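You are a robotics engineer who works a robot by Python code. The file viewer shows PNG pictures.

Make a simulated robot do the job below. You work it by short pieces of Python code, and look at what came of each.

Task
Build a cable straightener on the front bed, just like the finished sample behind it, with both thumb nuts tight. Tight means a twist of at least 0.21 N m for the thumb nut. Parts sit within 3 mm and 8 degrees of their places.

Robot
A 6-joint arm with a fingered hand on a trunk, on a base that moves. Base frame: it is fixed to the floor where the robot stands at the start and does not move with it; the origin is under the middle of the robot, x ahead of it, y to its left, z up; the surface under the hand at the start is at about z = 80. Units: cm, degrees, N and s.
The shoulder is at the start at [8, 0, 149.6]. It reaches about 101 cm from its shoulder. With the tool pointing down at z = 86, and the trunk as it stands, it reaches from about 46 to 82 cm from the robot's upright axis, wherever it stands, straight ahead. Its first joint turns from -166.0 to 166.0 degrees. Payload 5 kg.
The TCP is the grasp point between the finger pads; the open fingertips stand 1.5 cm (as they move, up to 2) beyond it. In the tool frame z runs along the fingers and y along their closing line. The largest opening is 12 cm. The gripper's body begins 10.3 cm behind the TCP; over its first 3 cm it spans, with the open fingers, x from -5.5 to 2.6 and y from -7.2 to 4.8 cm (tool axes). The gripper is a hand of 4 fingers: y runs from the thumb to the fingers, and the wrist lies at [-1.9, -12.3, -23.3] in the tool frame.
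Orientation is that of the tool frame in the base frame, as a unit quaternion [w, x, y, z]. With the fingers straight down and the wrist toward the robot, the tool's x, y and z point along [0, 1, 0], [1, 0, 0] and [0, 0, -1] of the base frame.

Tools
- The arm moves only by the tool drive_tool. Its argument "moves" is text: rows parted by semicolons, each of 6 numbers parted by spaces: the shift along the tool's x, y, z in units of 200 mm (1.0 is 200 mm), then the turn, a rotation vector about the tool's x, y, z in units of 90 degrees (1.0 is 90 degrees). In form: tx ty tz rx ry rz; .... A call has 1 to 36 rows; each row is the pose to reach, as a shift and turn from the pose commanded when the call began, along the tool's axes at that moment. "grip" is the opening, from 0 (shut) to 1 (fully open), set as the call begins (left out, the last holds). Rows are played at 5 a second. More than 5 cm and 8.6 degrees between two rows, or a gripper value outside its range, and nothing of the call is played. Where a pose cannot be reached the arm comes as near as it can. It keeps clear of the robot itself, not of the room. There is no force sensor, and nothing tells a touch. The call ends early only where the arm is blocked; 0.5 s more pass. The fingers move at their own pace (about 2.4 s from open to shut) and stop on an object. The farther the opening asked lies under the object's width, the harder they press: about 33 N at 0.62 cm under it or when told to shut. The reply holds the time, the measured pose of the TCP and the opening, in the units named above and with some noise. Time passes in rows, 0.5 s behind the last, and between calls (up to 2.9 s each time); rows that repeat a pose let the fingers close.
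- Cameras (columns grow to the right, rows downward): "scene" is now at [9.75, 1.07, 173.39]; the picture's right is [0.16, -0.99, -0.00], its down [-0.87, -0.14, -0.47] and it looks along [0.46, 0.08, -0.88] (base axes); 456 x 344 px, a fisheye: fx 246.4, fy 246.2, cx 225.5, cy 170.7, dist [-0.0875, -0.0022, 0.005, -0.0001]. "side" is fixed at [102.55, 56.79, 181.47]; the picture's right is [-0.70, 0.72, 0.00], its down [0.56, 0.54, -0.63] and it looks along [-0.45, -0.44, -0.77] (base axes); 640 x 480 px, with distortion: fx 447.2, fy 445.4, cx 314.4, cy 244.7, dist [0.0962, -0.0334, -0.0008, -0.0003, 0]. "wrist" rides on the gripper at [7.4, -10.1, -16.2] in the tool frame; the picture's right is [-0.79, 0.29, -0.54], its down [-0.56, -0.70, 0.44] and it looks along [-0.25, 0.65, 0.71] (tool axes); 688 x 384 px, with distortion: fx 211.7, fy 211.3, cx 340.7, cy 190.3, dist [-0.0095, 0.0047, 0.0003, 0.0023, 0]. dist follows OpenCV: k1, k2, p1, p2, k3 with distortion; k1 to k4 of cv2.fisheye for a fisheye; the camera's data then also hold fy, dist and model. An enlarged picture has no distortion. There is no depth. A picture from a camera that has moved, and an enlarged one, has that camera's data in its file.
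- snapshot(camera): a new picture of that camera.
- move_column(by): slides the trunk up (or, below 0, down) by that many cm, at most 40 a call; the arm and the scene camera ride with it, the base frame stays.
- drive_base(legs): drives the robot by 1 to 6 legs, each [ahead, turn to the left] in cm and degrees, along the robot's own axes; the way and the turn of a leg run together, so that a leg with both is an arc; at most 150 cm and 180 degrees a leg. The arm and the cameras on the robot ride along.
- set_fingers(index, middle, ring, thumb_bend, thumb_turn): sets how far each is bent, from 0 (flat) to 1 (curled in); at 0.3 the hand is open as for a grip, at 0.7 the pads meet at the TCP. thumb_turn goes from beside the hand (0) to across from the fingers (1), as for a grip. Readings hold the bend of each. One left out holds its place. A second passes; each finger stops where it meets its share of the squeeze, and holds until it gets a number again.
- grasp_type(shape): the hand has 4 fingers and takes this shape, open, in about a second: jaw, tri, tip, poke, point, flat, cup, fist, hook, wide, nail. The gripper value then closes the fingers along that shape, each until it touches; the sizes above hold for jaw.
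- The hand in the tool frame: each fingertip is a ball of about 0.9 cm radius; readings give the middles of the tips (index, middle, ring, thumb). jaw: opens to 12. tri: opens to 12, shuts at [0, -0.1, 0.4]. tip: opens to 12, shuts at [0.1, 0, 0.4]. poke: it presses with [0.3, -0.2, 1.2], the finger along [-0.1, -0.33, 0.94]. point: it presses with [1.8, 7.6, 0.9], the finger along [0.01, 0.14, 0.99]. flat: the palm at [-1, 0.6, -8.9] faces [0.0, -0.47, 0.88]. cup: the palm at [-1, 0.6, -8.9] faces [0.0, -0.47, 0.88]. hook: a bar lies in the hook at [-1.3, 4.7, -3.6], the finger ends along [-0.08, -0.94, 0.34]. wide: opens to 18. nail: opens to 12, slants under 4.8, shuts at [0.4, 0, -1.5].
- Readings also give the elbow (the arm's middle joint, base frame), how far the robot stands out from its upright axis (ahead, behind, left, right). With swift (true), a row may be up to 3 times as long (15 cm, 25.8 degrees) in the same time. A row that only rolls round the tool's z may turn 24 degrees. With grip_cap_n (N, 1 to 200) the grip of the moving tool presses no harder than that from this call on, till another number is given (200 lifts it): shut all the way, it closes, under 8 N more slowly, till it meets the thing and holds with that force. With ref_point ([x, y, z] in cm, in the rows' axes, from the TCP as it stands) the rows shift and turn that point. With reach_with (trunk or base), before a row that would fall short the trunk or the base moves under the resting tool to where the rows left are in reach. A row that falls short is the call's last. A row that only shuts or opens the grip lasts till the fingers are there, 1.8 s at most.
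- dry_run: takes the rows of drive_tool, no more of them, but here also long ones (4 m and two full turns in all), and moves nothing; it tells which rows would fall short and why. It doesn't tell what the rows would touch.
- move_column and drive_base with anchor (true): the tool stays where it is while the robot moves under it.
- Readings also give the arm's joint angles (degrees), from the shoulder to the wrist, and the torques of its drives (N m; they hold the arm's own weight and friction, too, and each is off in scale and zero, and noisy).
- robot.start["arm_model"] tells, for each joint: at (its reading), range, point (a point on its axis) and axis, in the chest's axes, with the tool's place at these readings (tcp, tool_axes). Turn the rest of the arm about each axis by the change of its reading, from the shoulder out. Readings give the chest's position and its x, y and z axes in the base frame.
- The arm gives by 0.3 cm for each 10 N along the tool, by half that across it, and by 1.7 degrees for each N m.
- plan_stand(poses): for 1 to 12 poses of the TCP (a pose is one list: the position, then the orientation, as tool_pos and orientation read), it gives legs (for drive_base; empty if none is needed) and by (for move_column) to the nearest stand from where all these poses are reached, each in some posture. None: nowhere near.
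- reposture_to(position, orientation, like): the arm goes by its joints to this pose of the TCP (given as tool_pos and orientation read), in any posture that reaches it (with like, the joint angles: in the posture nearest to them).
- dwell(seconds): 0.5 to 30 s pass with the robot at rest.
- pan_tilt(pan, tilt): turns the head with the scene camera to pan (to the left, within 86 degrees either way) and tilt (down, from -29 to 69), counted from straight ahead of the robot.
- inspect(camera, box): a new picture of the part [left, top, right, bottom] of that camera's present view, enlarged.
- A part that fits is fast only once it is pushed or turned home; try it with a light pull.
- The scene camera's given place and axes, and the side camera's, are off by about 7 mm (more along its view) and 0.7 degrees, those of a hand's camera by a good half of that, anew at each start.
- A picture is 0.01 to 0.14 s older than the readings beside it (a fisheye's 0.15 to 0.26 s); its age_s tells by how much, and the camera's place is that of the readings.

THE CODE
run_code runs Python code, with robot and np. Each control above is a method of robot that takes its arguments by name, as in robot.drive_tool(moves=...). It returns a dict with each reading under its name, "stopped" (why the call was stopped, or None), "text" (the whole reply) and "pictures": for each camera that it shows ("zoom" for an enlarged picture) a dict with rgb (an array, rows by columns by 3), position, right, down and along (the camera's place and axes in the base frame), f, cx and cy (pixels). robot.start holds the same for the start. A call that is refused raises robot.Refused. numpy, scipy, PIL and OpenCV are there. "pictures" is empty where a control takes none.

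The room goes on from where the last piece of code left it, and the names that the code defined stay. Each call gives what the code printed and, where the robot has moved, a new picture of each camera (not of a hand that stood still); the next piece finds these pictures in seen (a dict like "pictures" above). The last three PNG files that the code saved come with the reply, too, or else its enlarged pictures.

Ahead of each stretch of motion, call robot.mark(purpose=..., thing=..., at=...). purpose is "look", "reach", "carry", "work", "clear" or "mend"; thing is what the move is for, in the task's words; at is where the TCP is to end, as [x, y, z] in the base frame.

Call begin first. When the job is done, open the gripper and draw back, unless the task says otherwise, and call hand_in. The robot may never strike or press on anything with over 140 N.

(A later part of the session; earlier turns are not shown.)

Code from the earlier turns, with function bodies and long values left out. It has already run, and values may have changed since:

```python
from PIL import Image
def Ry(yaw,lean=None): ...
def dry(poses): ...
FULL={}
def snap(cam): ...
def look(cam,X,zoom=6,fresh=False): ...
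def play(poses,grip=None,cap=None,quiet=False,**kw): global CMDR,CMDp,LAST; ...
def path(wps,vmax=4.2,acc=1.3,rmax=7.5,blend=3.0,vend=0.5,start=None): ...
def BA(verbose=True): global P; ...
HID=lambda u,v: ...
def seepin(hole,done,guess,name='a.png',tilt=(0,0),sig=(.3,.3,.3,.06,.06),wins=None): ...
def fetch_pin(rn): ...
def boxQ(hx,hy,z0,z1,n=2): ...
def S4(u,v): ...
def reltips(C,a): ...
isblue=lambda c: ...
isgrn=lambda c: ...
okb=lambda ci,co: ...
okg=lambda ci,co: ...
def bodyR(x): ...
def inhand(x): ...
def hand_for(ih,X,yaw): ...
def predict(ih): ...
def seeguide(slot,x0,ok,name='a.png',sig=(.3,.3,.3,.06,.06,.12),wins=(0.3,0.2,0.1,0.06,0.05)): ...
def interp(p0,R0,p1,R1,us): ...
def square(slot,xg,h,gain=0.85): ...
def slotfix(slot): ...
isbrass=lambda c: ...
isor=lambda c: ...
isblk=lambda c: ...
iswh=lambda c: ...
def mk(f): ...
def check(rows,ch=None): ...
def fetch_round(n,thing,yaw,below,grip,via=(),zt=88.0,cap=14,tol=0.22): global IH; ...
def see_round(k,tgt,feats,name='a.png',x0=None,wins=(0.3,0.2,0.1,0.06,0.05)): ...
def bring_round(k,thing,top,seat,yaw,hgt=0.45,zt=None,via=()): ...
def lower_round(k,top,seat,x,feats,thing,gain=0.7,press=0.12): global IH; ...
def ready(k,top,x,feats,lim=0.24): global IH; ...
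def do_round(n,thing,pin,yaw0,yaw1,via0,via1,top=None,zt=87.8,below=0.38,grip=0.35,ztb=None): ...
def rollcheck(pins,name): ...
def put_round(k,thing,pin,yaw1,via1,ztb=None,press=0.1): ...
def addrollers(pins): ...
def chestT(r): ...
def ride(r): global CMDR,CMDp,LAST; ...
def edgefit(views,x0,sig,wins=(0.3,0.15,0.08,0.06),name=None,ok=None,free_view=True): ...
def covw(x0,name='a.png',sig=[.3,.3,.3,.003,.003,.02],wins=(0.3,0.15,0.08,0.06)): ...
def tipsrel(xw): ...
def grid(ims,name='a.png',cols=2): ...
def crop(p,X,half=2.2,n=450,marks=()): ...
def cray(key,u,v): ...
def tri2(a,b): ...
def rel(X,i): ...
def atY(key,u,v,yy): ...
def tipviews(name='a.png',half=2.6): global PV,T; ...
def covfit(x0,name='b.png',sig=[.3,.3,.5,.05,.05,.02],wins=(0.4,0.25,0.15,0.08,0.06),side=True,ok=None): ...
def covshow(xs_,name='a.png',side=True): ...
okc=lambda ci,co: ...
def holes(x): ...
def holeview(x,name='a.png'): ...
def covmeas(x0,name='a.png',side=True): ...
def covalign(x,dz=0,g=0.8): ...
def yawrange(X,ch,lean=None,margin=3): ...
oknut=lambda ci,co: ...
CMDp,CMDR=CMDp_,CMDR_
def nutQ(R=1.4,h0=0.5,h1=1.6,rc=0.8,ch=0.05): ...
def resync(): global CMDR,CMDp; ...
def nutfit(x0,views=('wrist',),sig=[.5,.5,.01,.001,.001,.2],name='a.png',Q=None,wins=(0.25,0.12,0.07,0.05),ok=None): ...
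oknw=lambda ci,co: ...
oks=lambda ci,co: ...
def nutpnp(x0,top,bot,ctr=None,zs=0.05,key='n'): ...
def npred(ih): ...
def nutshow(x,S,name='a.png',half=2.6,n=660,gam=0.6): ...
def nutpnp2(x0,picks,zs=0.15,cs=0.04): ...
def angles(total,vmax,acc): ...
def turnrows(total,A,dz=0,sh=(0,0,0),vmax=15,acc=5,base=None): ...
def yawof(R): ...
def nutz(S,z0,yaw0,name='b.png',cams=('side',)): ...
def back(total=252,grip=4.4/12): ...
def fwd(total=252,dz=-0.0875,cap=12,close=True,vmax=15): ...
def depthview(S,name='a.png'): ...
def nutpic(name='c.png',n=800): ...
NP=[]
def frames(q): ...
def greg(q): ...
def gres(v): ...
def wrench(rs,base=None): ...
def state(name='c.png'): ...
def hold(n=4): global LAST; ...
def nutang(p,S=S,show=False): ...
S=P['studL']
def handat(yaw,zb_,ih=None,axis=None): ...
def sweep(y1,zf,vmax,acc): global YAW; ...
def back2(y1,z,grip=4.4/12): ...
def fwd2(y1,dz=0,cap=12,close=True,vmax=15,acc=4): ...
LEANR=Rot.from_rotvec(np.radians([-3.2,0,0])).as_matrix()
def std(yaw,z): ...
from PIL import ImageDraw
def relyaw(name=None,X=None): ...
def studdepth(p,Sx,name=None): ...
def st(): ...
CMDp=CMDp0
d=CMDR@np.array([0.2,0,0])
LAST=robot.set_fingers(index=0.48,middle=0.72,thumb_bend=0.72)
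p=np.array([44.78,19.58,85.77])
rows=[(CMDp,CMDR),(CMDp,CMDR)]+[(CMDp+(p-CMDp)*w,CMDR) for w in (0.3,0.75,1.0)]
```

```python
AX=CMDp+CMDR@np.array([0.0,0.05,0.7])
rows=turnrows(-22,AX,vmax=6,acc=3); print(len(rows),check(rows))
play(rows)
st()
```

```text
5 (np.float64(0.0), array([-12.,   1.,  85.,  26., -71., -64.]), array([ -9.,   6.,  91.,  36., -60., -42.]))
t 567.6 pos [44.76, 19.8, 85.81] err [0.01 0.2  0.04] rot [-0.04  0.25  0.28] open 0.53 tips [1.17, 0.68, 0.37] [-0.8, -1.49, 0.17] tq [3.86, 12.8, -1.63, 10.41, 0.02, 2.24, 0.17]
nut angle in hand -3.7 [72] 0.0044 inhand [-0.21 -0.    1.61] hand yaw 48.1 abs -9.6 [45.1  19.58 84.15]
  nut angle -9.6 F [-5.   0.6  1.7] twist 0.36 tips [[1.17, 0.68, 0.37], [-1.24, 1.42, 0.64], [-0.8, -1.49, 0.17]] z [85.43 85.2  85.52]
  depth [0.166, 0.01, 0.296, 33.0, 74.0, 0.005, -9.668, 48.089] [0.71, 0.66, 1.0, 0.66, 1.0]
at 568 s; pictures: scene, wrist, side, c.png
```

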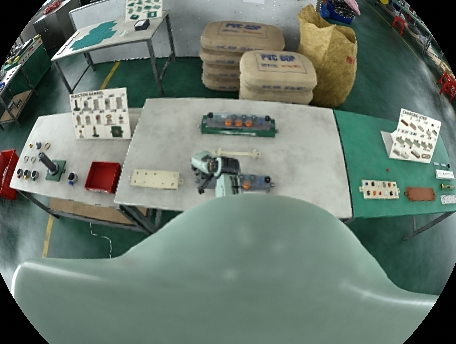

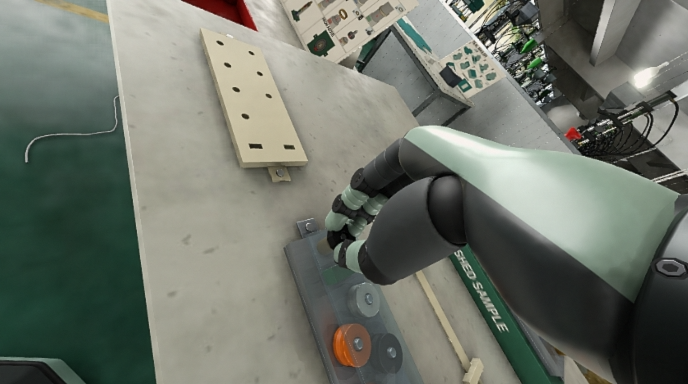

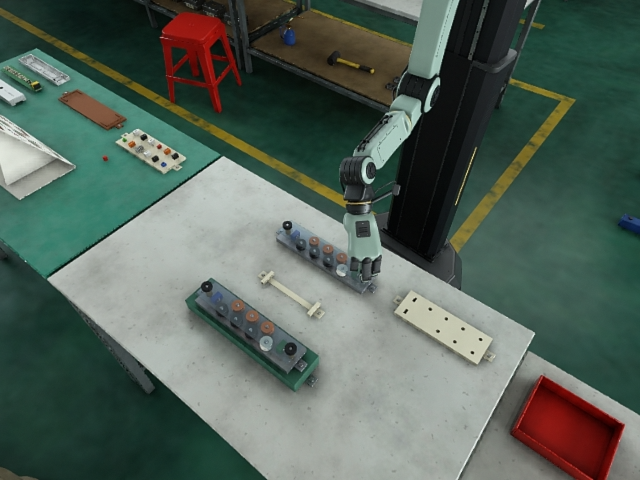

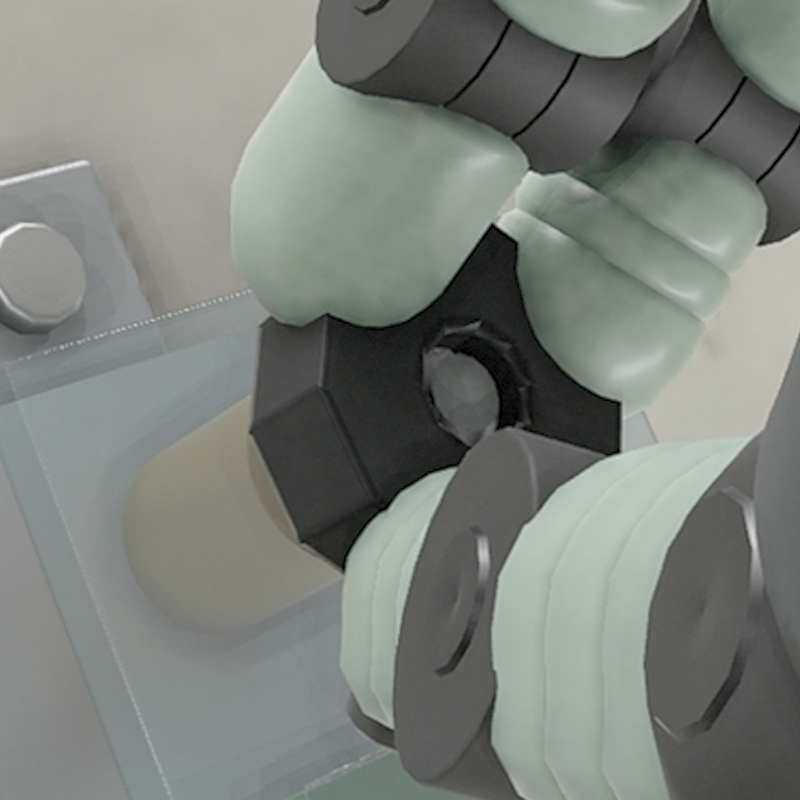

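```python
rs=hold(3)
for r_ in rs: print(r_['opening'],np.array(r_['fingertips'])[[0,1,3]].tolist(),r_['tool_pos'],np.round(wrench(r_)[0],2))
st()
```

```text
[[ 3.86 12.8  -1.63 10.41  0.02  2.24  0.17]
 [ 3.39 14.02 -0.33 10.91  0.37  1.84  0.15]
 [ 2.96 13.66 -1.19 11.04  0.46  1.72  0.34]
 [ 3.03 13.8  -1.27 10.89  0.55  1.78  0.28]]
F [-3.6 -0.6 -1. ] twist 0.327 +- 0.064
0.53 [[1.17, 0.68, 0.37], [-1.24, 1.42, 0.64], [-0.8, -1.49, 0.17]] [44.76, 19.8, 85.81] [-4.98  0.56  1.69 -0.01  0.    0.36]
0.56 [[1.17, 0.68, 0.37], [-1.09, 1.41, 0.62], [-0.8, -1.49, 0.17]] [44.76, 19.79, 85.81] [-3.57 -0.93 -1.8   0.    0.01  0.22]
0.55 [[1.17, 0.8, 0.37], [-1.09, 1.41, 0.62], [-0.74, -1.49, 0.33]] [44.79, 19.78, 85.81] [-2.76 -1.31 -2.03  0.    0.01  0.41]
0.53 [[1.17, 0.8, 0.37], [-1.09, 1.41, 0.62], [-0.74, -1.49, 0.33]] [44.79, 19.77, 85.82] [-2.75 -0.72 -1.76  0.    0.01  0.33]
nut angle in hand -3.8 [70] 0.0035 inhand [-0.16  0.01  1.63] hand yaw 48.2 abs -9.6 [45.12 19.58 84.15]
  nut angle -9.6 F [-2.8 -0.7 -1.8] twist 0.33 tips [[1.17, 0.8, 0.37], [-1.09, 1.41, 0.62], [-0.74, -1.49, 0.33]] z [85.45 85.23 85.37]
  depth [0.17, 0.006, 0.296, 32.0, 67.0, 0.003, -9.496, 48.223] [0.7, 0.66, 1.0, 0.66, 1.0]
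at 569 s; pictures: scene, wrist, side, c.png
```

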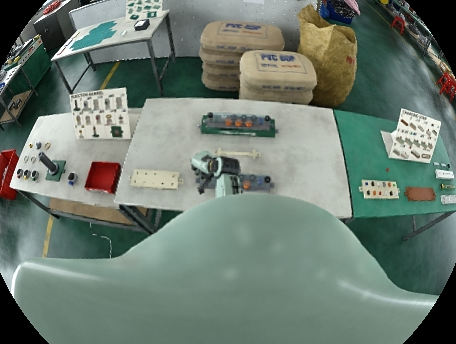

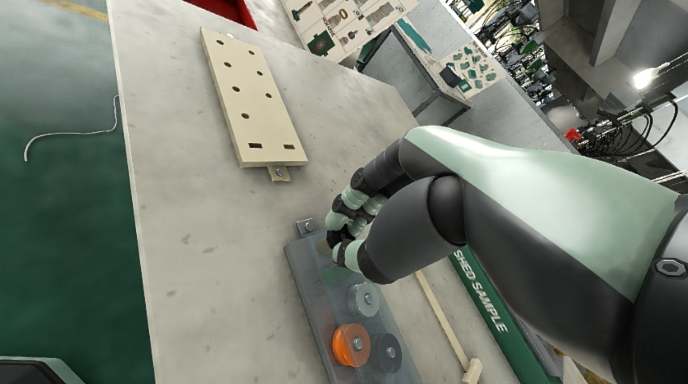

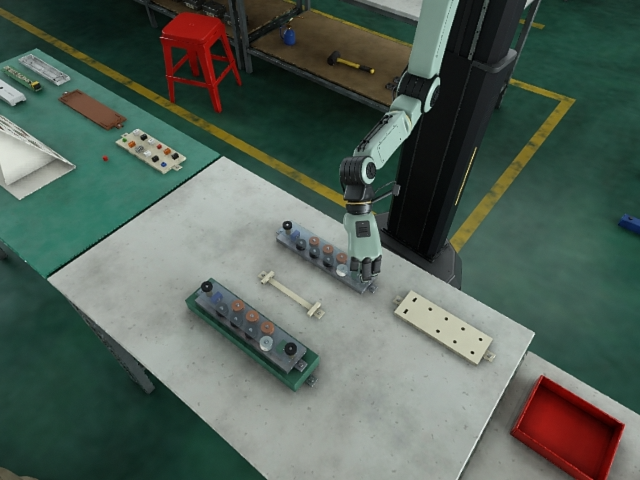

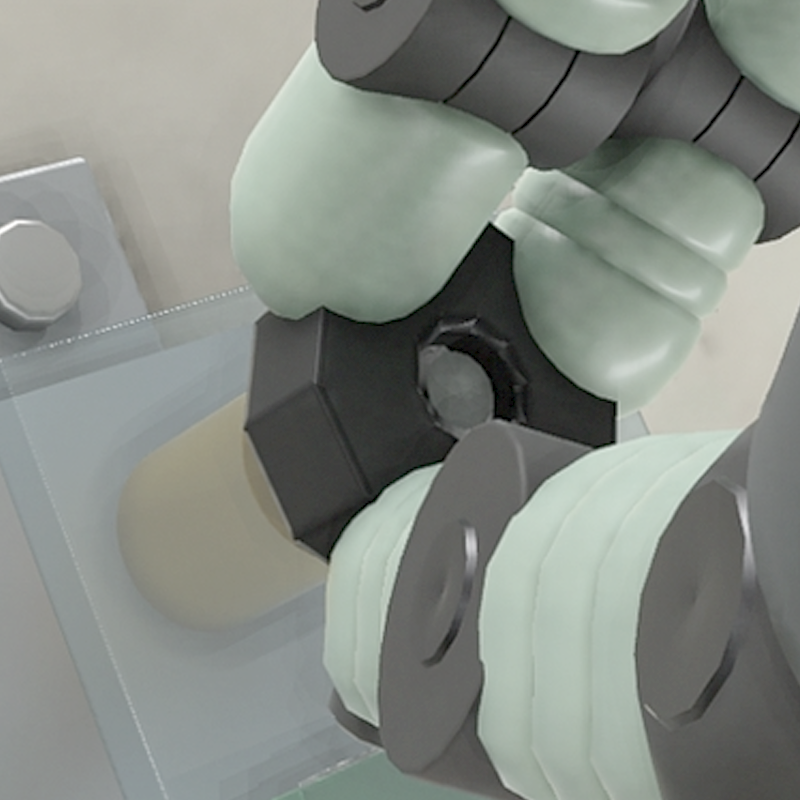

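```python
rows=turnrows(-13,AX,dz=-0.04,vmax=5,acc=3); print(len(rows),check(rows))
play(rows)
st()
```

```text
4 (np.float64(0.0), array([-16.,  -2.,  92.,  15., -59., -39.]), array([-13.,   0.,  94.,  24., -55., -23.]))
t 570.6 pos [44.62, 20.15, 85.63] err [-0.12  0.54 -0.1 ] rot [0.33 0.33 0.19] open 0.55 tips [1.03, 0.38, 0.25] [1.07, -0.75, 0.08] tq [9.75, 10.35, -0.77, 10.0, -3.85, 1.95, -0.83]
nut angle in hand 5.2 [68] 0.02 inhand [-1.39  0.59  2.47] hand yaw 34.9 abs -13.8 [46.11 19.37 83.38]
  nut angle -13.8 F [-17.7  -5.2   1.6] twist -0.08 tips [[1.03, 0.38, 0.25], [-1.07, 1.51, 0.72], [1.07, -0.75, 0.08]] z [85.6  85.18 85.71]
  depth None [0.71, 0.65, 1.0, 0.68, 0.98]
at 571 s; pictures: scene, wrist, side, c.png
```

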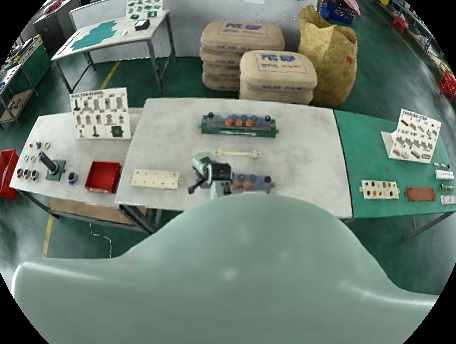

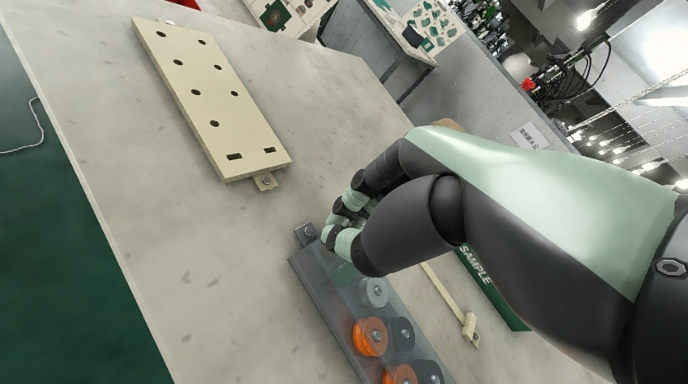

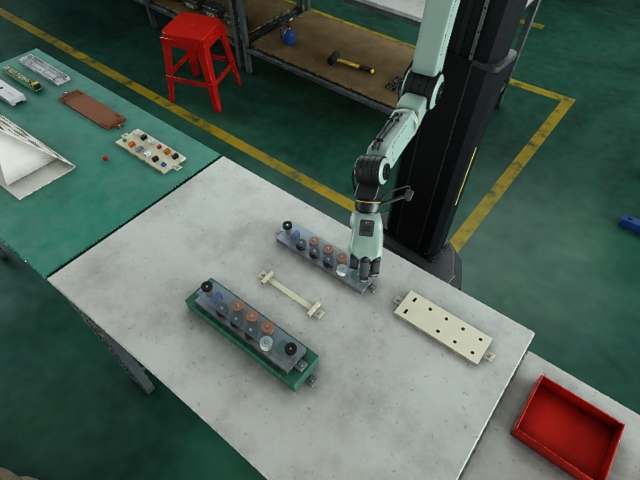

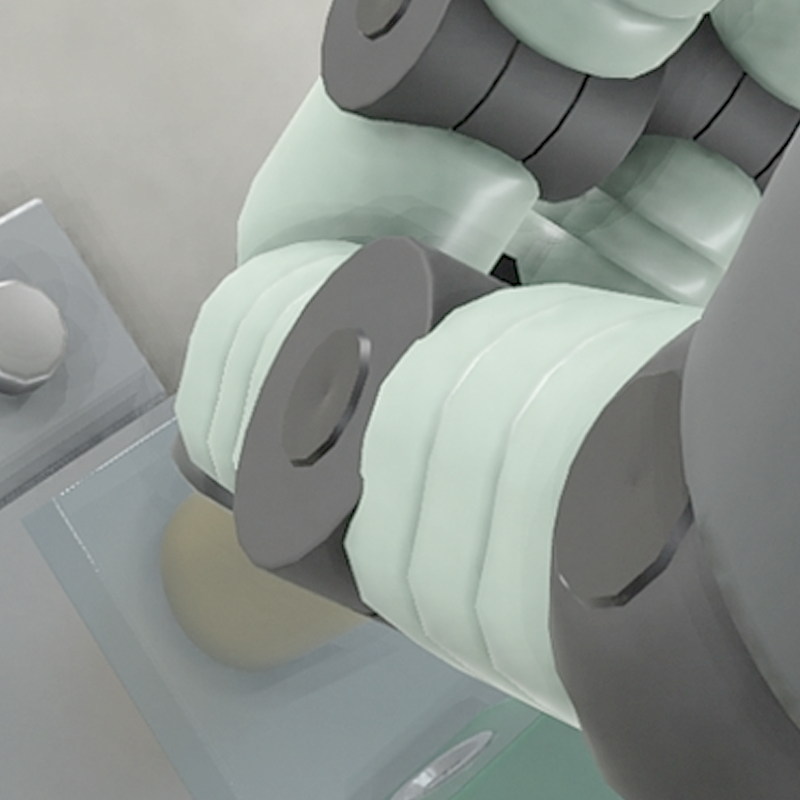

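```python
ex=CMDR@np.array([1.,0,0]); ex[2]=0
pe=CMDp+ex*0.5+[0,0,2.2]
robot.mark(purpose='clear',thing='left thumb nut',at=[float(v) for v in np.round(pe,1)])
rows=[(CMDp+ex*a+[0,0,z],CMDR) for a,z in ((0.6,0.05),(0.9,0.2),(0.9,0.6),(0.75,1.3),(0.6,1.9),(0.5,2.2))]
play(rows,grip=4.6/12)
print(LAST['fingertips'],np.round(wrench(LAST)[0],2))
relyaw('b.png')
p=look('wrist',S,6); im,M=crop(p,S,3.0,800); Image.fromarray((255*(im/255.)**0.55).astype(np.uint8)).save('c.png'); print(np.round(studdepth(p,S),3))
```

```text
t 572.3 pos [44.52, 19.92, 87.68] err [ 0.07 -0.1  -0.25] rot [-0.28  0.14 -0.19] open 4.4 tips [1.07, 3.26, 0.43] [0.0, -3.28, 0.28] tq [1.36, 10.9, -0.91, 11.19, 0.57, 1.37, 0.14]
[[1.07, 3.26, 0.43], [-1.12, 3.21, 0.54], [-3.23, -0.83, -6.6], [0.0, -3.28, 0.28]] [-0.2  -1.5  -2.06 -0.    0.    0.03]
nut angle in hand 9.7 [178] 0.002 inhand [-0.51  0.09  3.55] hand yaw 34.6 abs -9.7 [45.06 19.56 84.15]
[1.7400e-01 1.0000e-03 2.9600e-01 4.3000e+01 1.8500e+02 5.0000e-03
 2.6187e+01 3.4603e+01]
at 572 s; pictures: scene, wrist, side, b.png, c.png
```

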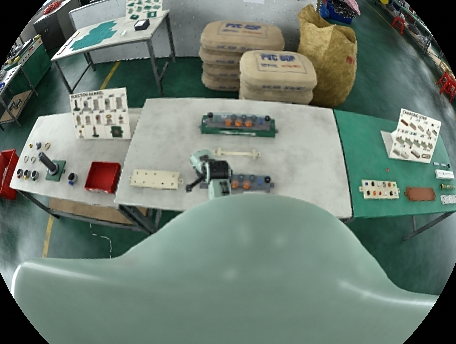

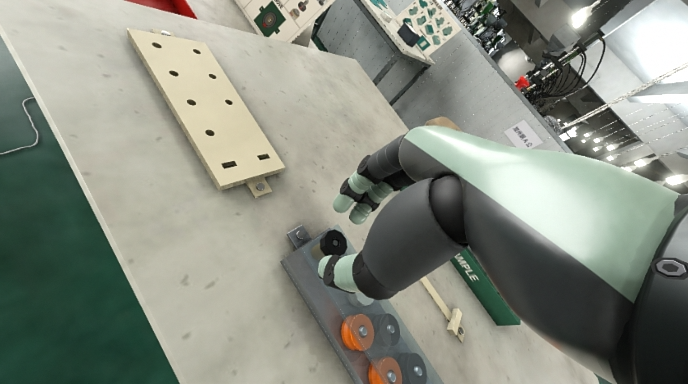

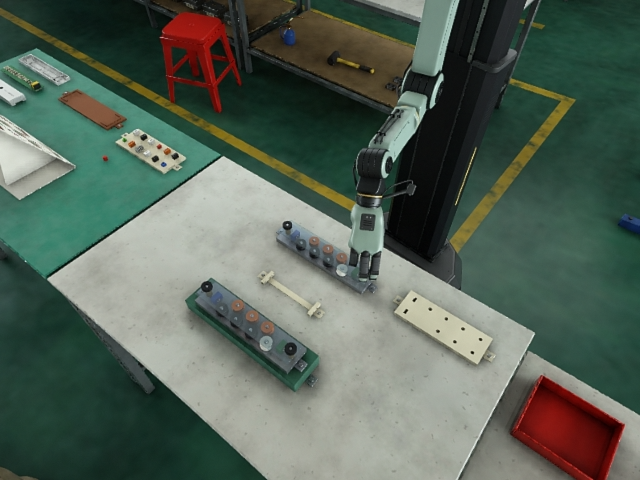

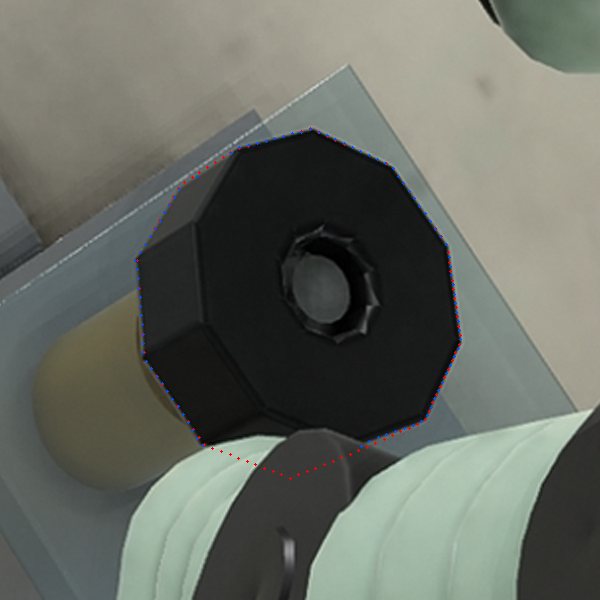

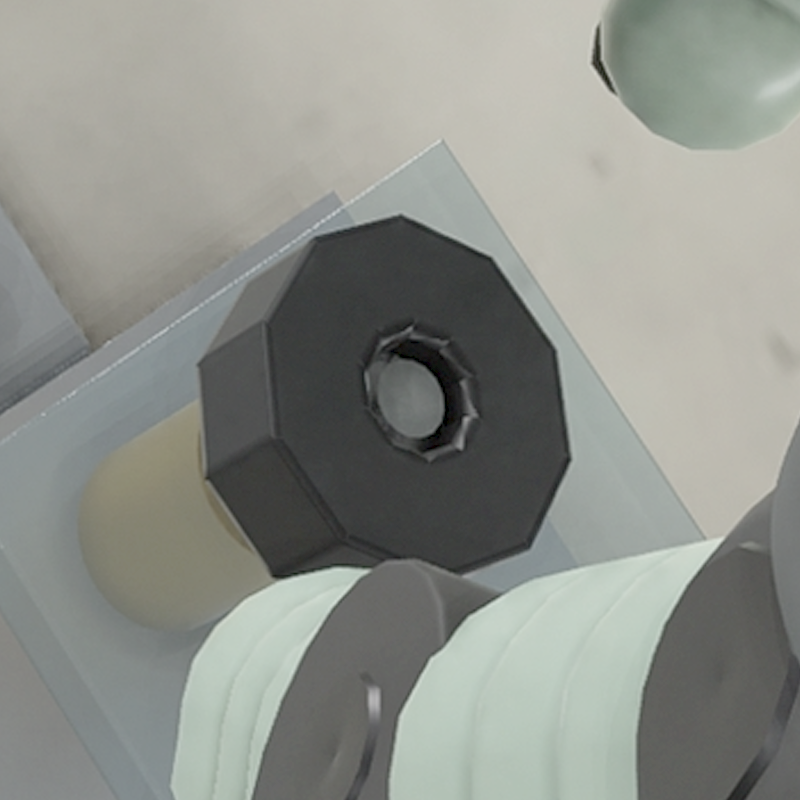

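```python
snap('side')
for y0 in (0,9,18): x=nutz(P['studR'],-1.15,y0,name='b.png')
for y0 in (-18,-9,0): x=nutz(P['studL'],-1.15,y0,name='c.png')
sel=[n for n in NP if round(n[0],1) in (405.2,408.9,409.9,410.9,503.1,511.4,545.2,569.1)]
print([n[0] for n in sel])
W=400; im=Image.new('RGB',(W*4,W*2))
for i,n in enumerate(sel[:8]):
    t=Image.fromarray(n[1]).resize((W,W)); ImageDraw.Draw(t).text((5,5),str(n[0]),fill=(255,0,0)); im.paste(t,(W*(i%4),W*(i//4)))
im.save('a.png')
```

```text
nut z -1.226 +- 0.021 yaw 9.4 [186] 0.0062
nut z -1.229 +- 0.021 yaw 10.0 [185] 0.0071
nut z -1.266 +- 0.021 yaw 11.5 [185] 0.0136
nut z -1.28 +- 0.024 yaw -7.2 [26] 0.0067
nut z -1.281 +- 0.025 yaw -7.0 [26] 0.0084
nut z -1.221 +- 0.037 yaw -0.8 [27] 0.0117
[405.2, 408.9, 409.9, 410.9, 503.1, 511.4, 545.2, 569.1]
at 572 s; pictures: b.png, c.png, a.png
```

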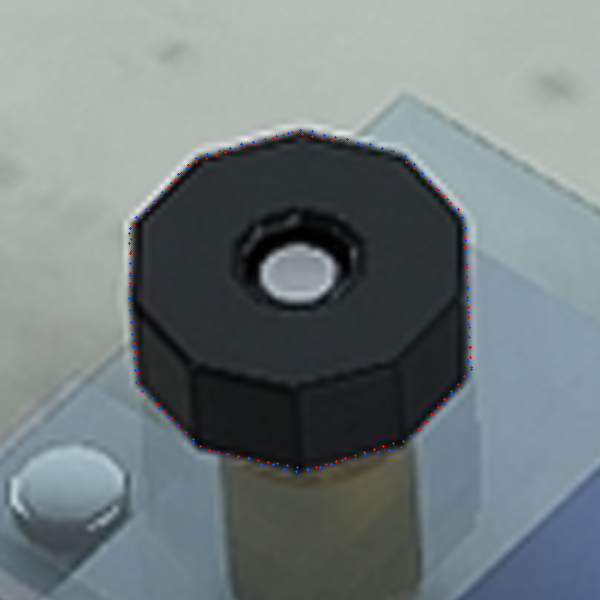

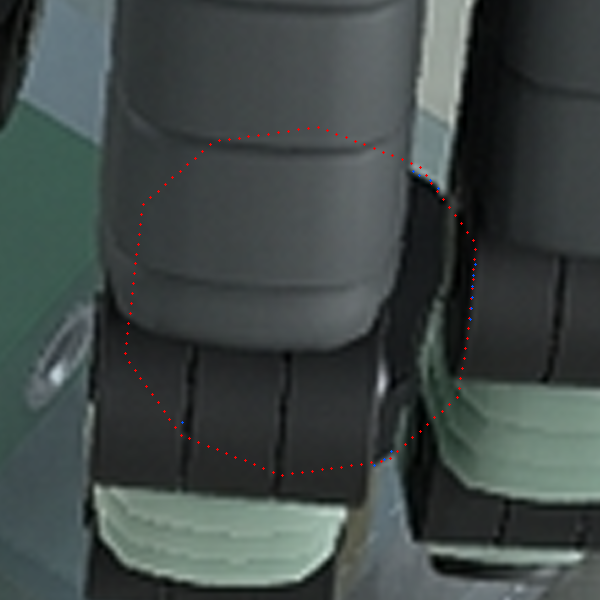

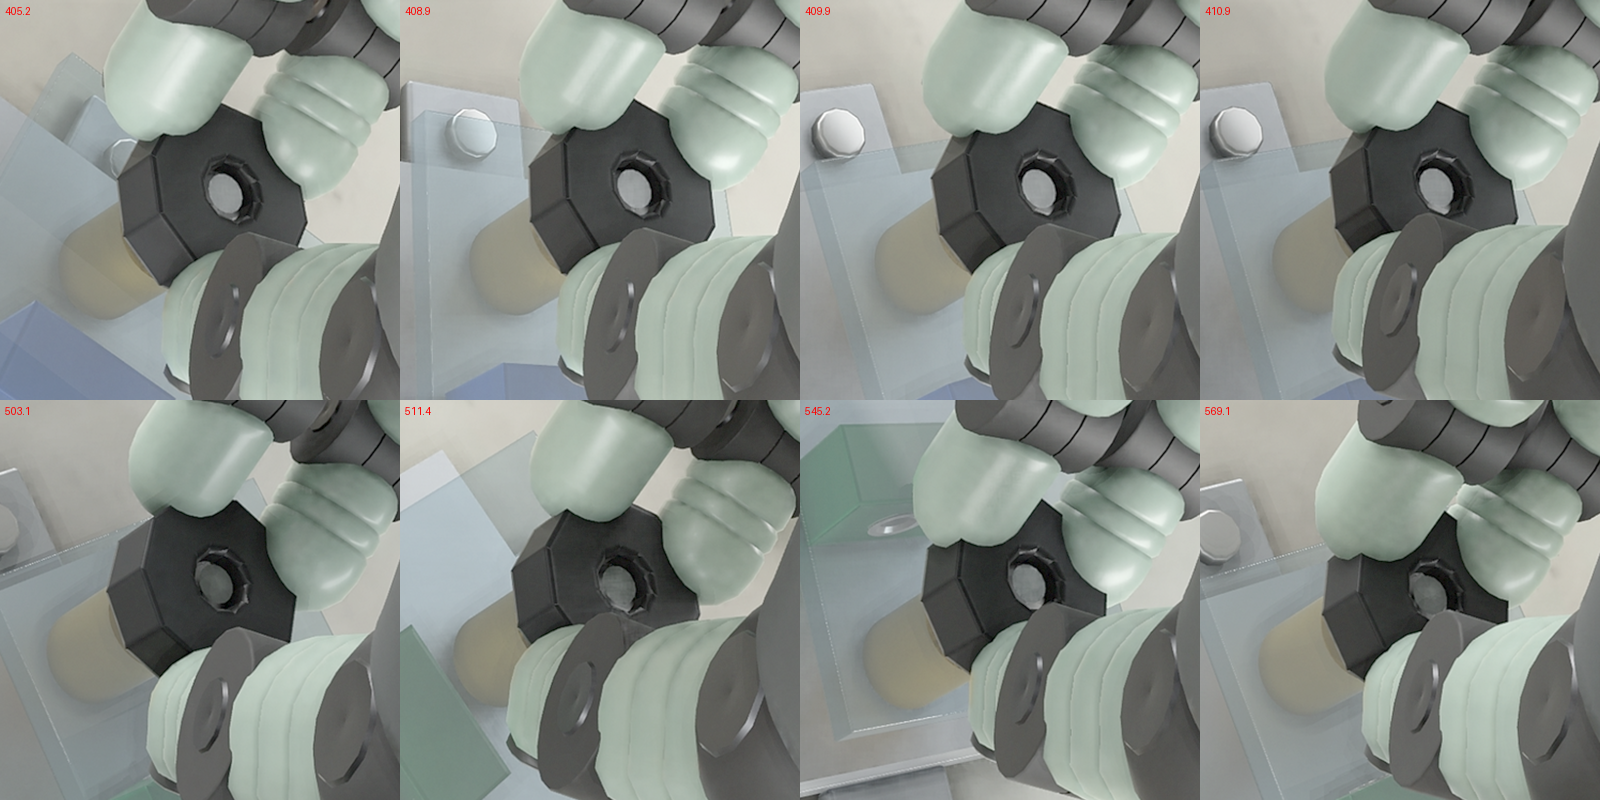

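```python
SL=S.copy(); S=np.array(P['studR'],float)
XO=-0.05; OFF=np.array([0.02,-0.10,-0.06])
p,R=std(-58,85.72); print(p)
robot.mark(purpose='reach',thing='right thumb nut',at=[float(v) for v in np.round(p,1)])
Ra=Ry(28)@LEANR; Rb=Ry(-54)@LEANR
rows=path([(CMDp+[0.2,-2.5,2.0],Ra),(p+[-0.1,1.2,4.2],Rb),(p+[0,0,2.2],R),(p,R)],vmax=3.6,acc=1.0,blend=2.0,vend=0.35)
print(len(rows),check(rows)); 
for q,Rq in rows: print(np.round(q,2),round(float(yawof(Rq)),1))
print(dry(rows) if True else '')
```

```text
[47.61813902 -6.84042361 85.78      ]
16 (np.float64(0.0), array([-17.,  -6.,  90., -37., -78., -19.]), array([ -5.,   2., 106.,  12., -59.,  68.]))
[44.5  19.39 88.44] 33.2
[44.61 18.04 89.44] 29.4
[44.81 16.23 89.93] 23.4
[45.07 14.13 89.94] 16.0
[45.33 12.02 89.94] 8.5
[45.59  9.9  89.95] 1.0
[45.86  7.78 89.95] -6.5
[46.12  5.66 89.96] -14.0
[46.38  3.54 89.96] -21.5
[46.64  1.42 89.96] -29.0
[46.91 -0.7  89.97] -36.5
[47.17 -2.81 89.97] -44.0
[47.43 -4.91 89.98] -51.4
[47.59 -6.52 88.44] -56.9
[47.62 -6.84 86.63] -58.0
[47.62 -6.84 85.78] -58.0
{'stopped': None, 'text': 'every row is in reach\nfingertips at the last pose, as now bent (base frame): [[50.2, -9.0, 85.4], [48.4, -10.2, 85.4], [44.2, -7.6, 92.3], [45.9, -4.1, 85.2]]', 'every row is in reach': '', 'fingertips at the last pose, as now bent (base frame)': [[50.2, -9.0, 85.4], [48.4, -10.2, 85.4], [44.2, -7.6, 92.3], [45.9, -4.1, 85.2]], 'pictures': {}}
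at 572 s; pictures: scene, wrist, side
```

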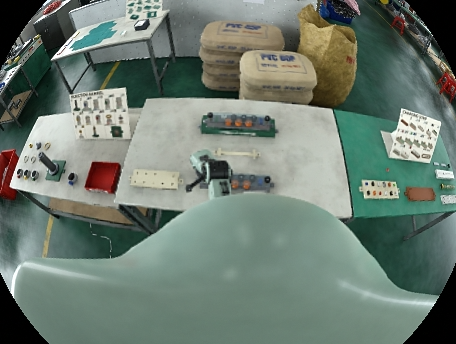

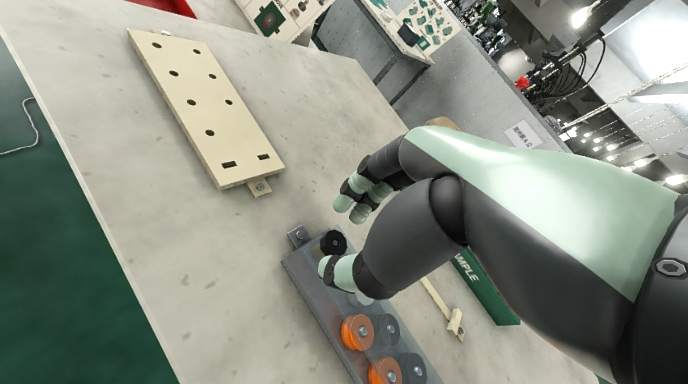

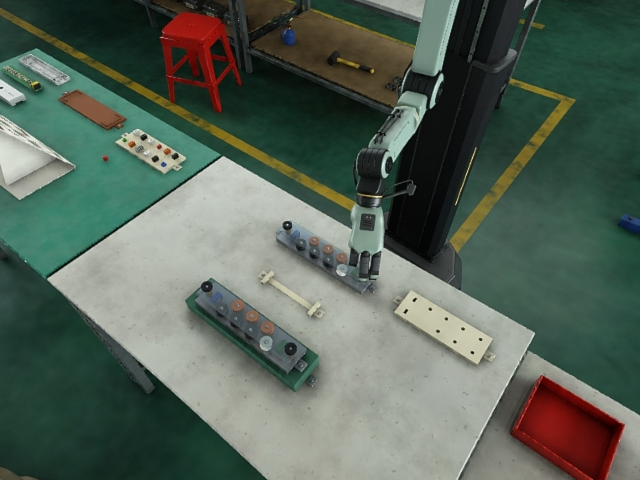

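```python
rows=rows[:-2]+[(p+[0,0,1.3],R),(p+[0,0,0.4],R),(p,R)]
play(rows,grip=3.9/12)
st()
```

```text
t 576.2 pos [47.67, -6.87, 85.8] err [ 0.05 -0.03  0.02] rot [-0.21  0.26 -0.18] open 3.91 tips [1.12, 2.89, 0.56] [0.05, -2.86, 0.32] tq [1.9, 11.82, -0.93, 10.2, -1.14, 0.87, 0.22]
nut angle in hand 13.0 [224] 0.0036 inhand [-0.16  0.09  1.76] hand yaw -58.4 abs 8.6 [47.59 -7.06 84.12]
  nut angle 8.6 F [0.3 1.4 1.6] twist 0.09 tips [[1.12, 2.89, 0.56], [-1.07, 2.92, 0.52], [0.05, -2.86, 0.32]] z [85.46 85.52 85.39]
  depth [0.184, -0.001, 0.296, 42.0, 223.0, 0.006, 8.674, -58.368] [0.57, 0.57, 0.95, 0.57, 1.0]
at 576 s; pictures: scene, wrist, side, c.png
```

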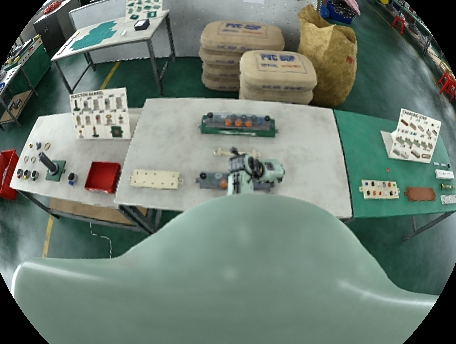

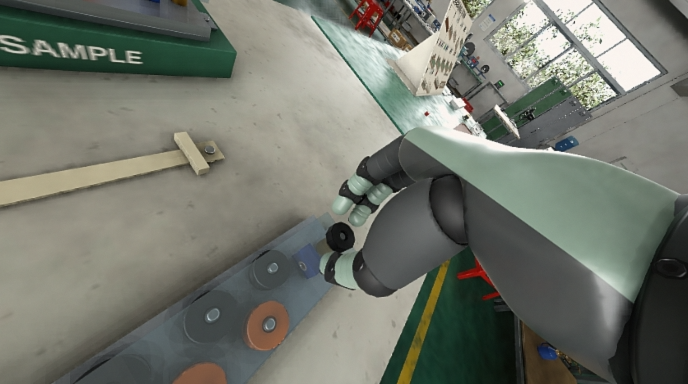

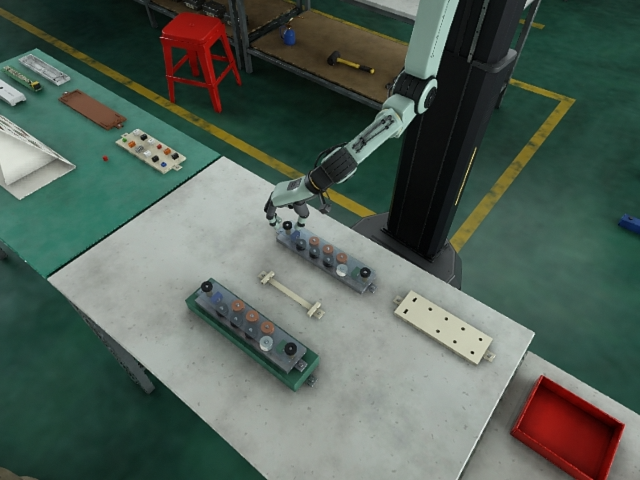

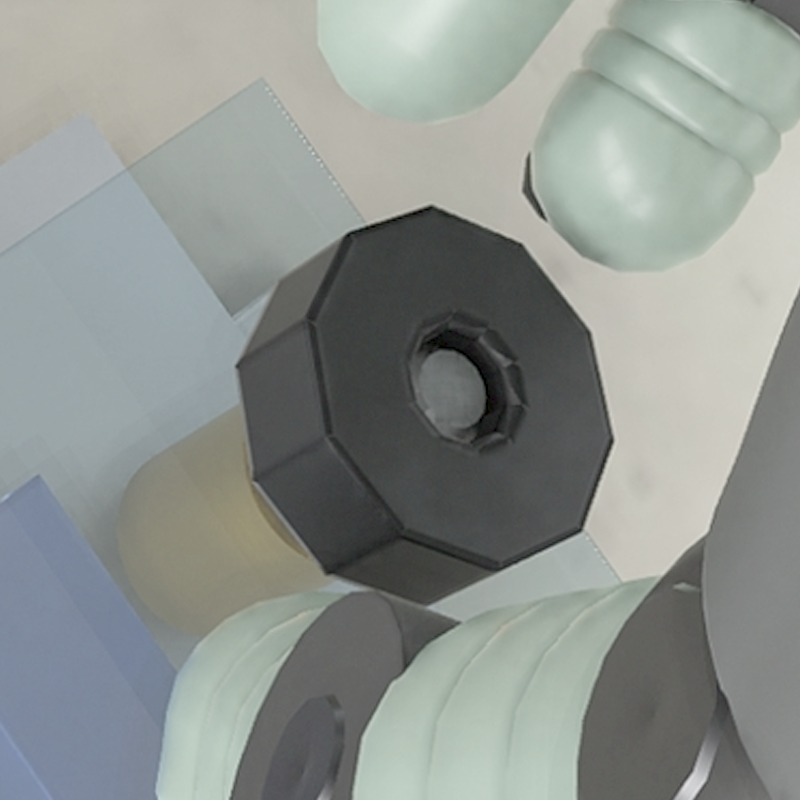

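```python
robot.mark(purpose='work',thing='right thumb nut',at=[47.6,-6.9,85.7])
d=CMDR@np.array([-0.08,0.03,0]); d[2]=-0.02
play([(CMDp,CMDR)]+[(CMDp+d,CMDR)]*3,grip=0,cap=20)
st()
```

```text
t 578.6 pos [47.63, -6.92, 85.75] err [ 0.06 -0.01 -0.01] rot [-0.32  0.22 -0.18] open 1.88 tips [1.2, 1.6, 0.33] [-0.06, -1.85, 0.28] tq [0.92, 11.22, -0.34, 10.61, -0.94, 0.29, -0.07]
nut angle in hand 13.4 [94] 0.0021 inhand [-0.09  0.06  1.69] hand yaw -58.3 abs 9.1 [47.64 -7.03 84.15]
  nut angle 9.1 F [-2.  -2.5 -2.2] twist -0.11 tips [[1.2, 1.6, 0.33], [-1.09, 1.86, 0.53], [-0.06, -1.85, 0.28]] z [85.59 85.41 85.45]
  depth [0.184, 0.001, 0.296, 45.0, 94.0, 0.008, 9.52, -58.337] [0.66, 0.64, 1.0, 0.63, 1.0]
at 579 s; pictures: scene, wrist, side, c.png
```

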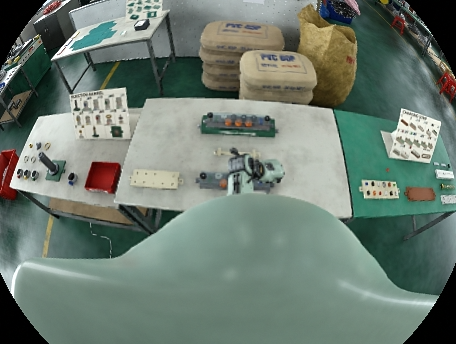

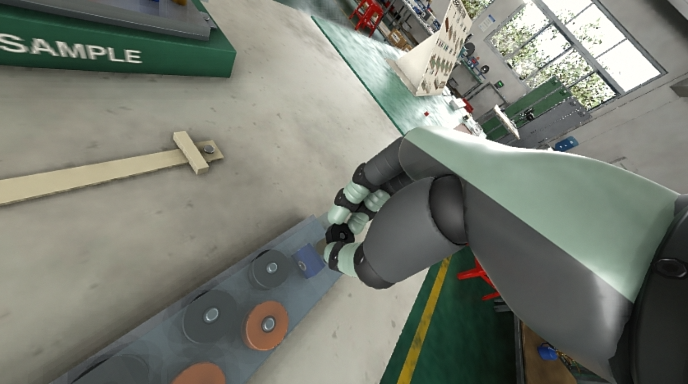

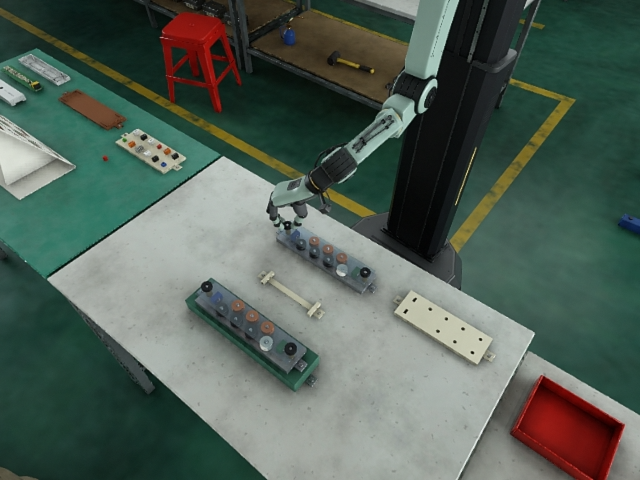

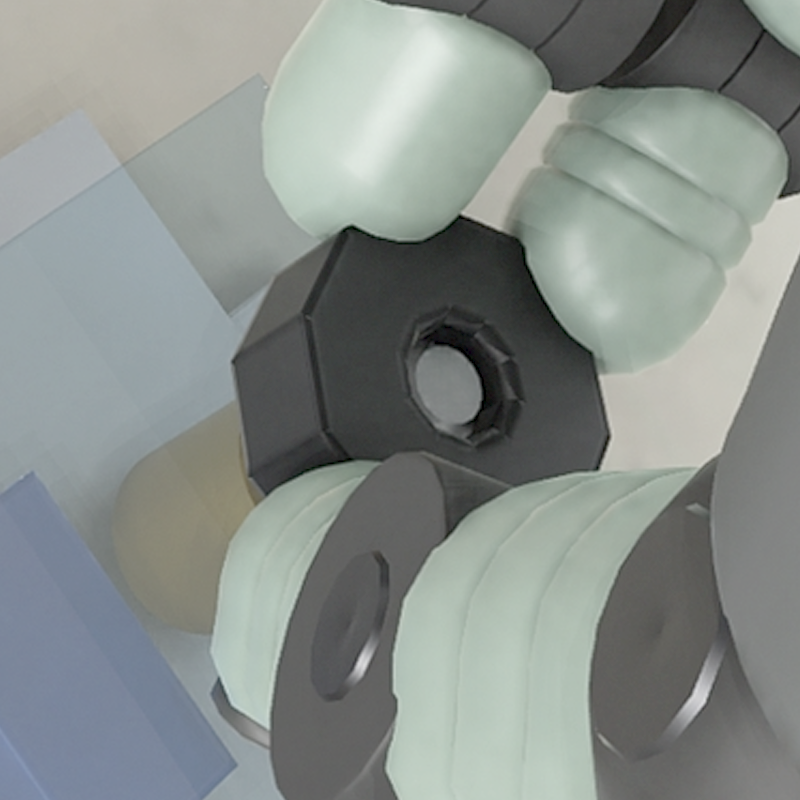

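```python
AX=CMDp+CMDR@np.array([-0.03,0.05,0.7])
rows=turnrows(-26,AX,dz=-0.06,vmax=6,acc=2.5); print(len(rows),check(rows))
play(rows,cap=200)
st()
```

```text
6 (np.float64(0.0), array([ -8.,   3.,  79., -40., -91.,  70.]), array([ -6.,  11.,  89., -37., -76.,  92.]))
t 580.2 pos [47.88, -6.8, 85.71] err [0.27 0.11 0.01] rot [-0.35 -0.07  0.42] open 1.46 tips [1.18, 1.31, 0.38] [-0.73, -1.73, 0.24] tq [3.12, 12.34, -1.26, 8.21, -1.66, -1.48, 0.16]
nut angle in hand 1.6 [93] 0.0024 inhand [-0.2   0.07  1.47] hand yaw -83.8 abs 7.7 [47.69 -7.02 84.14]
  nut angle 7.7 F [-5.5  1.7 -0.5] twist 0.32 tips [[1.18, 1.31, 0.38], [-1.23, 1.76, 0.53], [-0.73, -1.73, 0.24]] z [85.31 85.19 85.26]
  depth [0.19, 0.013, 0.296, 44.0, 93.0, 0.003, 7.869, -83.844] [0.68, 0.64, 1.0, 0.64, 1.0]
at 580 s; pictures: scene, wrist, side, c.png
```

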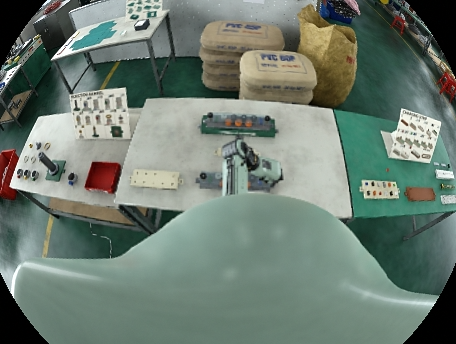

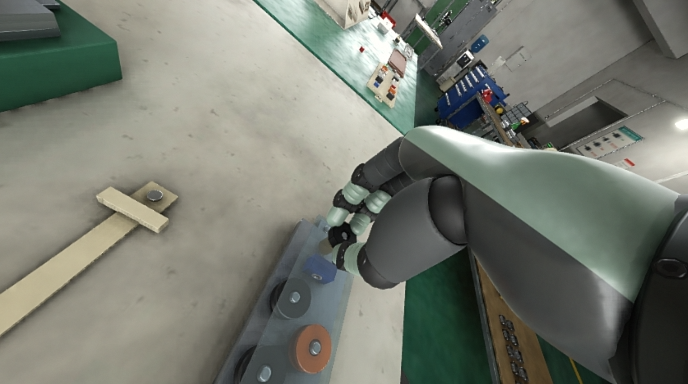

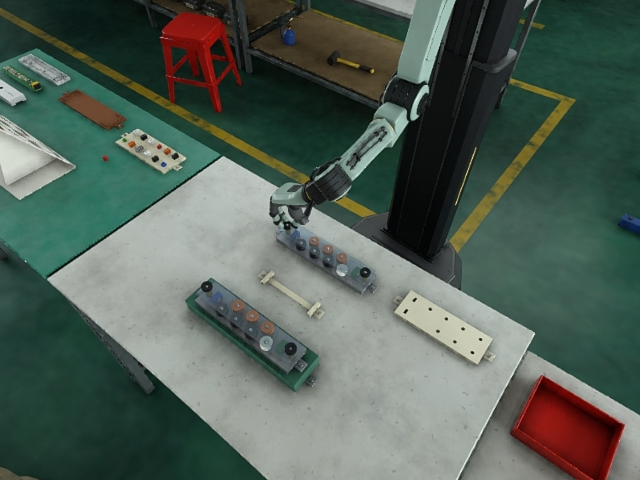

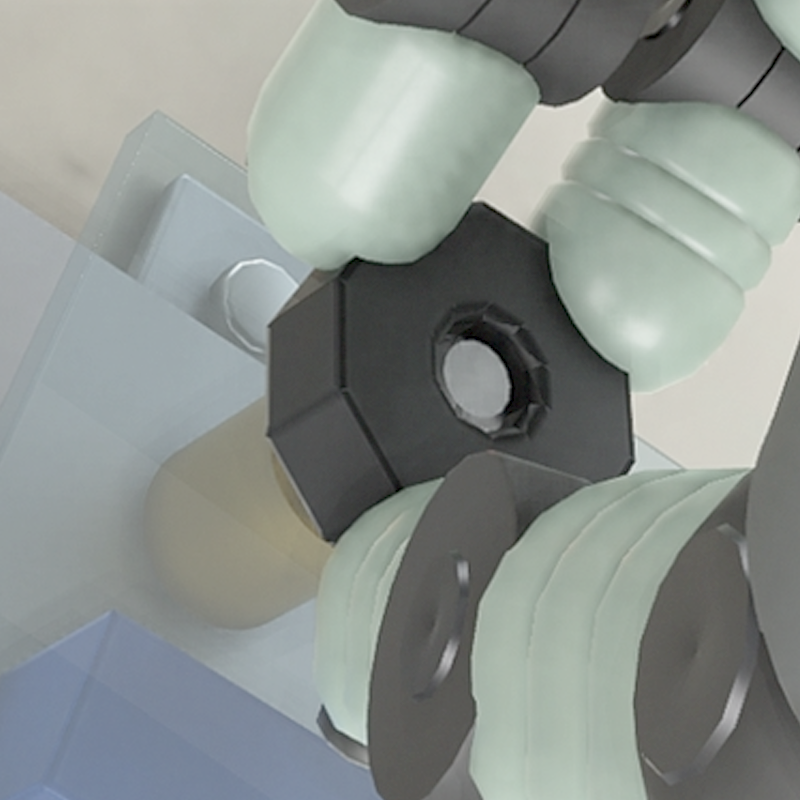

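```python
sh=Ry(-92)@np.array([-0.06,0,0]); sh[2]=0
rows=turnrows(-18,AX,sh=sh,vmax=5,acc=2.5); print(len(rows),check(rows))
play(rows); AX=AX+sh
st()
```

```text
5 (np.float64(0.0), array([  -8.,   11.,   70.,  -40., -100.,   94.]), array([ -8.,  17.,  78., -38., -93., 107.]))
t 581.5 pos [47.92, -6.88, 85.67] err [ 0.34  0.04 -0.03] rot [-0.26 -0.06  0.75] open 1.45 tips [1.12, 1.25, 0.5] [-0.66, -1.67, 0.21] tq [2.51, 13.1, -1.47, 6.55, -1.25, -2.54, 0.29]
nut angle in hand 4.7 [82] 0.0025 inhand [-0.31  0.13  1.51] hand yaw -101.5 abs -6.8 [47.57 -7.04 84.25]
  nut angle -6.8 F [-7.2  2.7 -0.2] twist 0.55 tips [[1.12, 1.25, 0.5], [-1.45, 1.8, 0.58], [-0.66, -1.67, 0.21]] z [85.33 85.28 85.45]
  depth [0.175, -0.0, 0.296, 44.0, 84.0, 0.005, -6.681, -101.455] [0.68, 0.64, 1.0, 0.64, 1.0]
at 582 s; pictures: scene, wrist, side, c.png
```

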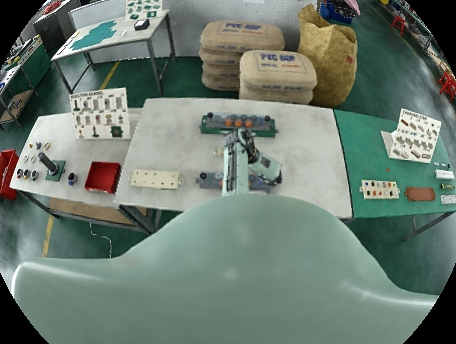

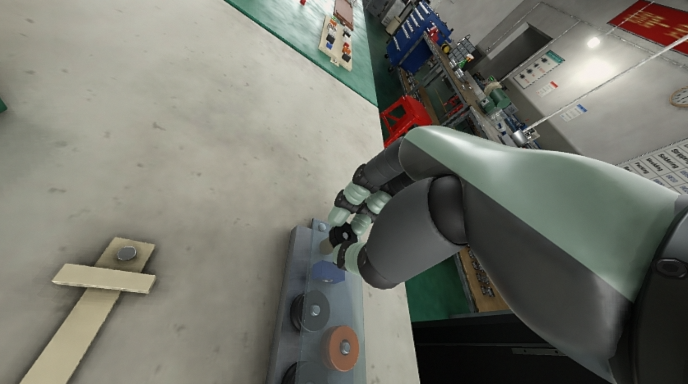

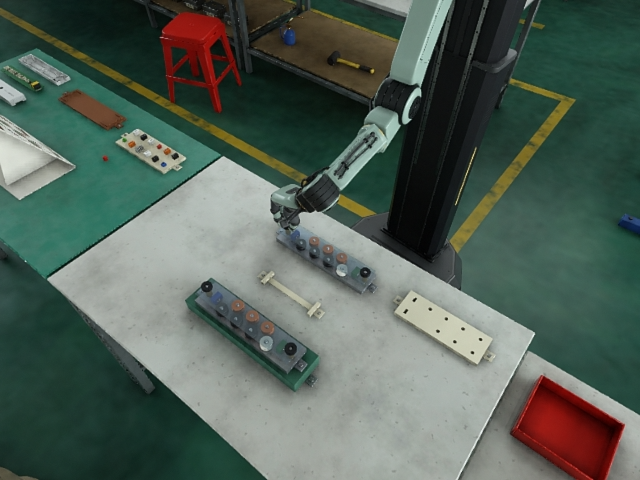

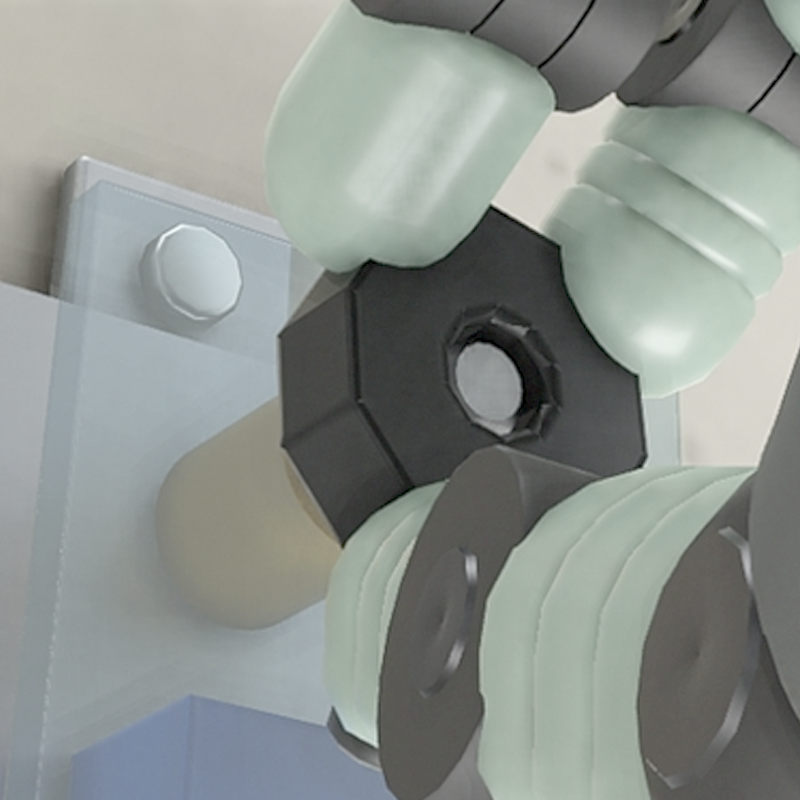

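```python
robot.mark(purpose='clear',thing='right thumb nut',at=[47.6,-6.9,88.5])
rows=[(CMDp+[0,0,z],CMDR) for z in (0,0.03,0.08,0.15,0.35,0.8,1.6,2.4,2.9)]
play(rows,grip=4.6/12)
print(LAST['fingertips'],np.round(wrench(LAST)[0],2))
relyaw('b.png')
p=look('wrist',S,6); print(np.round(studdepth(p,S),3))
snap('side')
for y0 in (-9,):
    nutz(P['studL'],-1.2,y0,name='c.png')
```

```text
t 584.8 pos [47.56, -6.99, 88.64] err [-0.02 -0.07  0.04] rot [-0.25  0.03 -0.29] open 4.75 tips [1.16, 3.27, 0.35] [0.0, -3.39, 0.25] tq [1.19, 17.18, -1.07, 8.77, -1.23, 0.0, 0.15]
[[1.16, 3.27, 0.35], [-1.1, 3.22, 0.52], [-3.27, -0.96, -6.55], [0.0, -3.39, 0.25]] [ 0.29  0.28  0.75  0.   -0.    0.02]
nut angle in hand 4.3 [200] 0.0025 inhand [-0.02 -0.11  4.53] hand yaw -102.3 abs -8.1 [47.63 -7.09 84.25]
[ 1.78000e-01  2.00000e-03  2.96000e-01  4.80000e+01  1.86000e+02
  3.00000e-03 -7.92600e+00 -1.02328e+02]
nut z -1.268 +- 0.019 yaw -9.7 [178] 0.0108
at 585 s; pictures: scene, wrist, side, b.png, c.png
```

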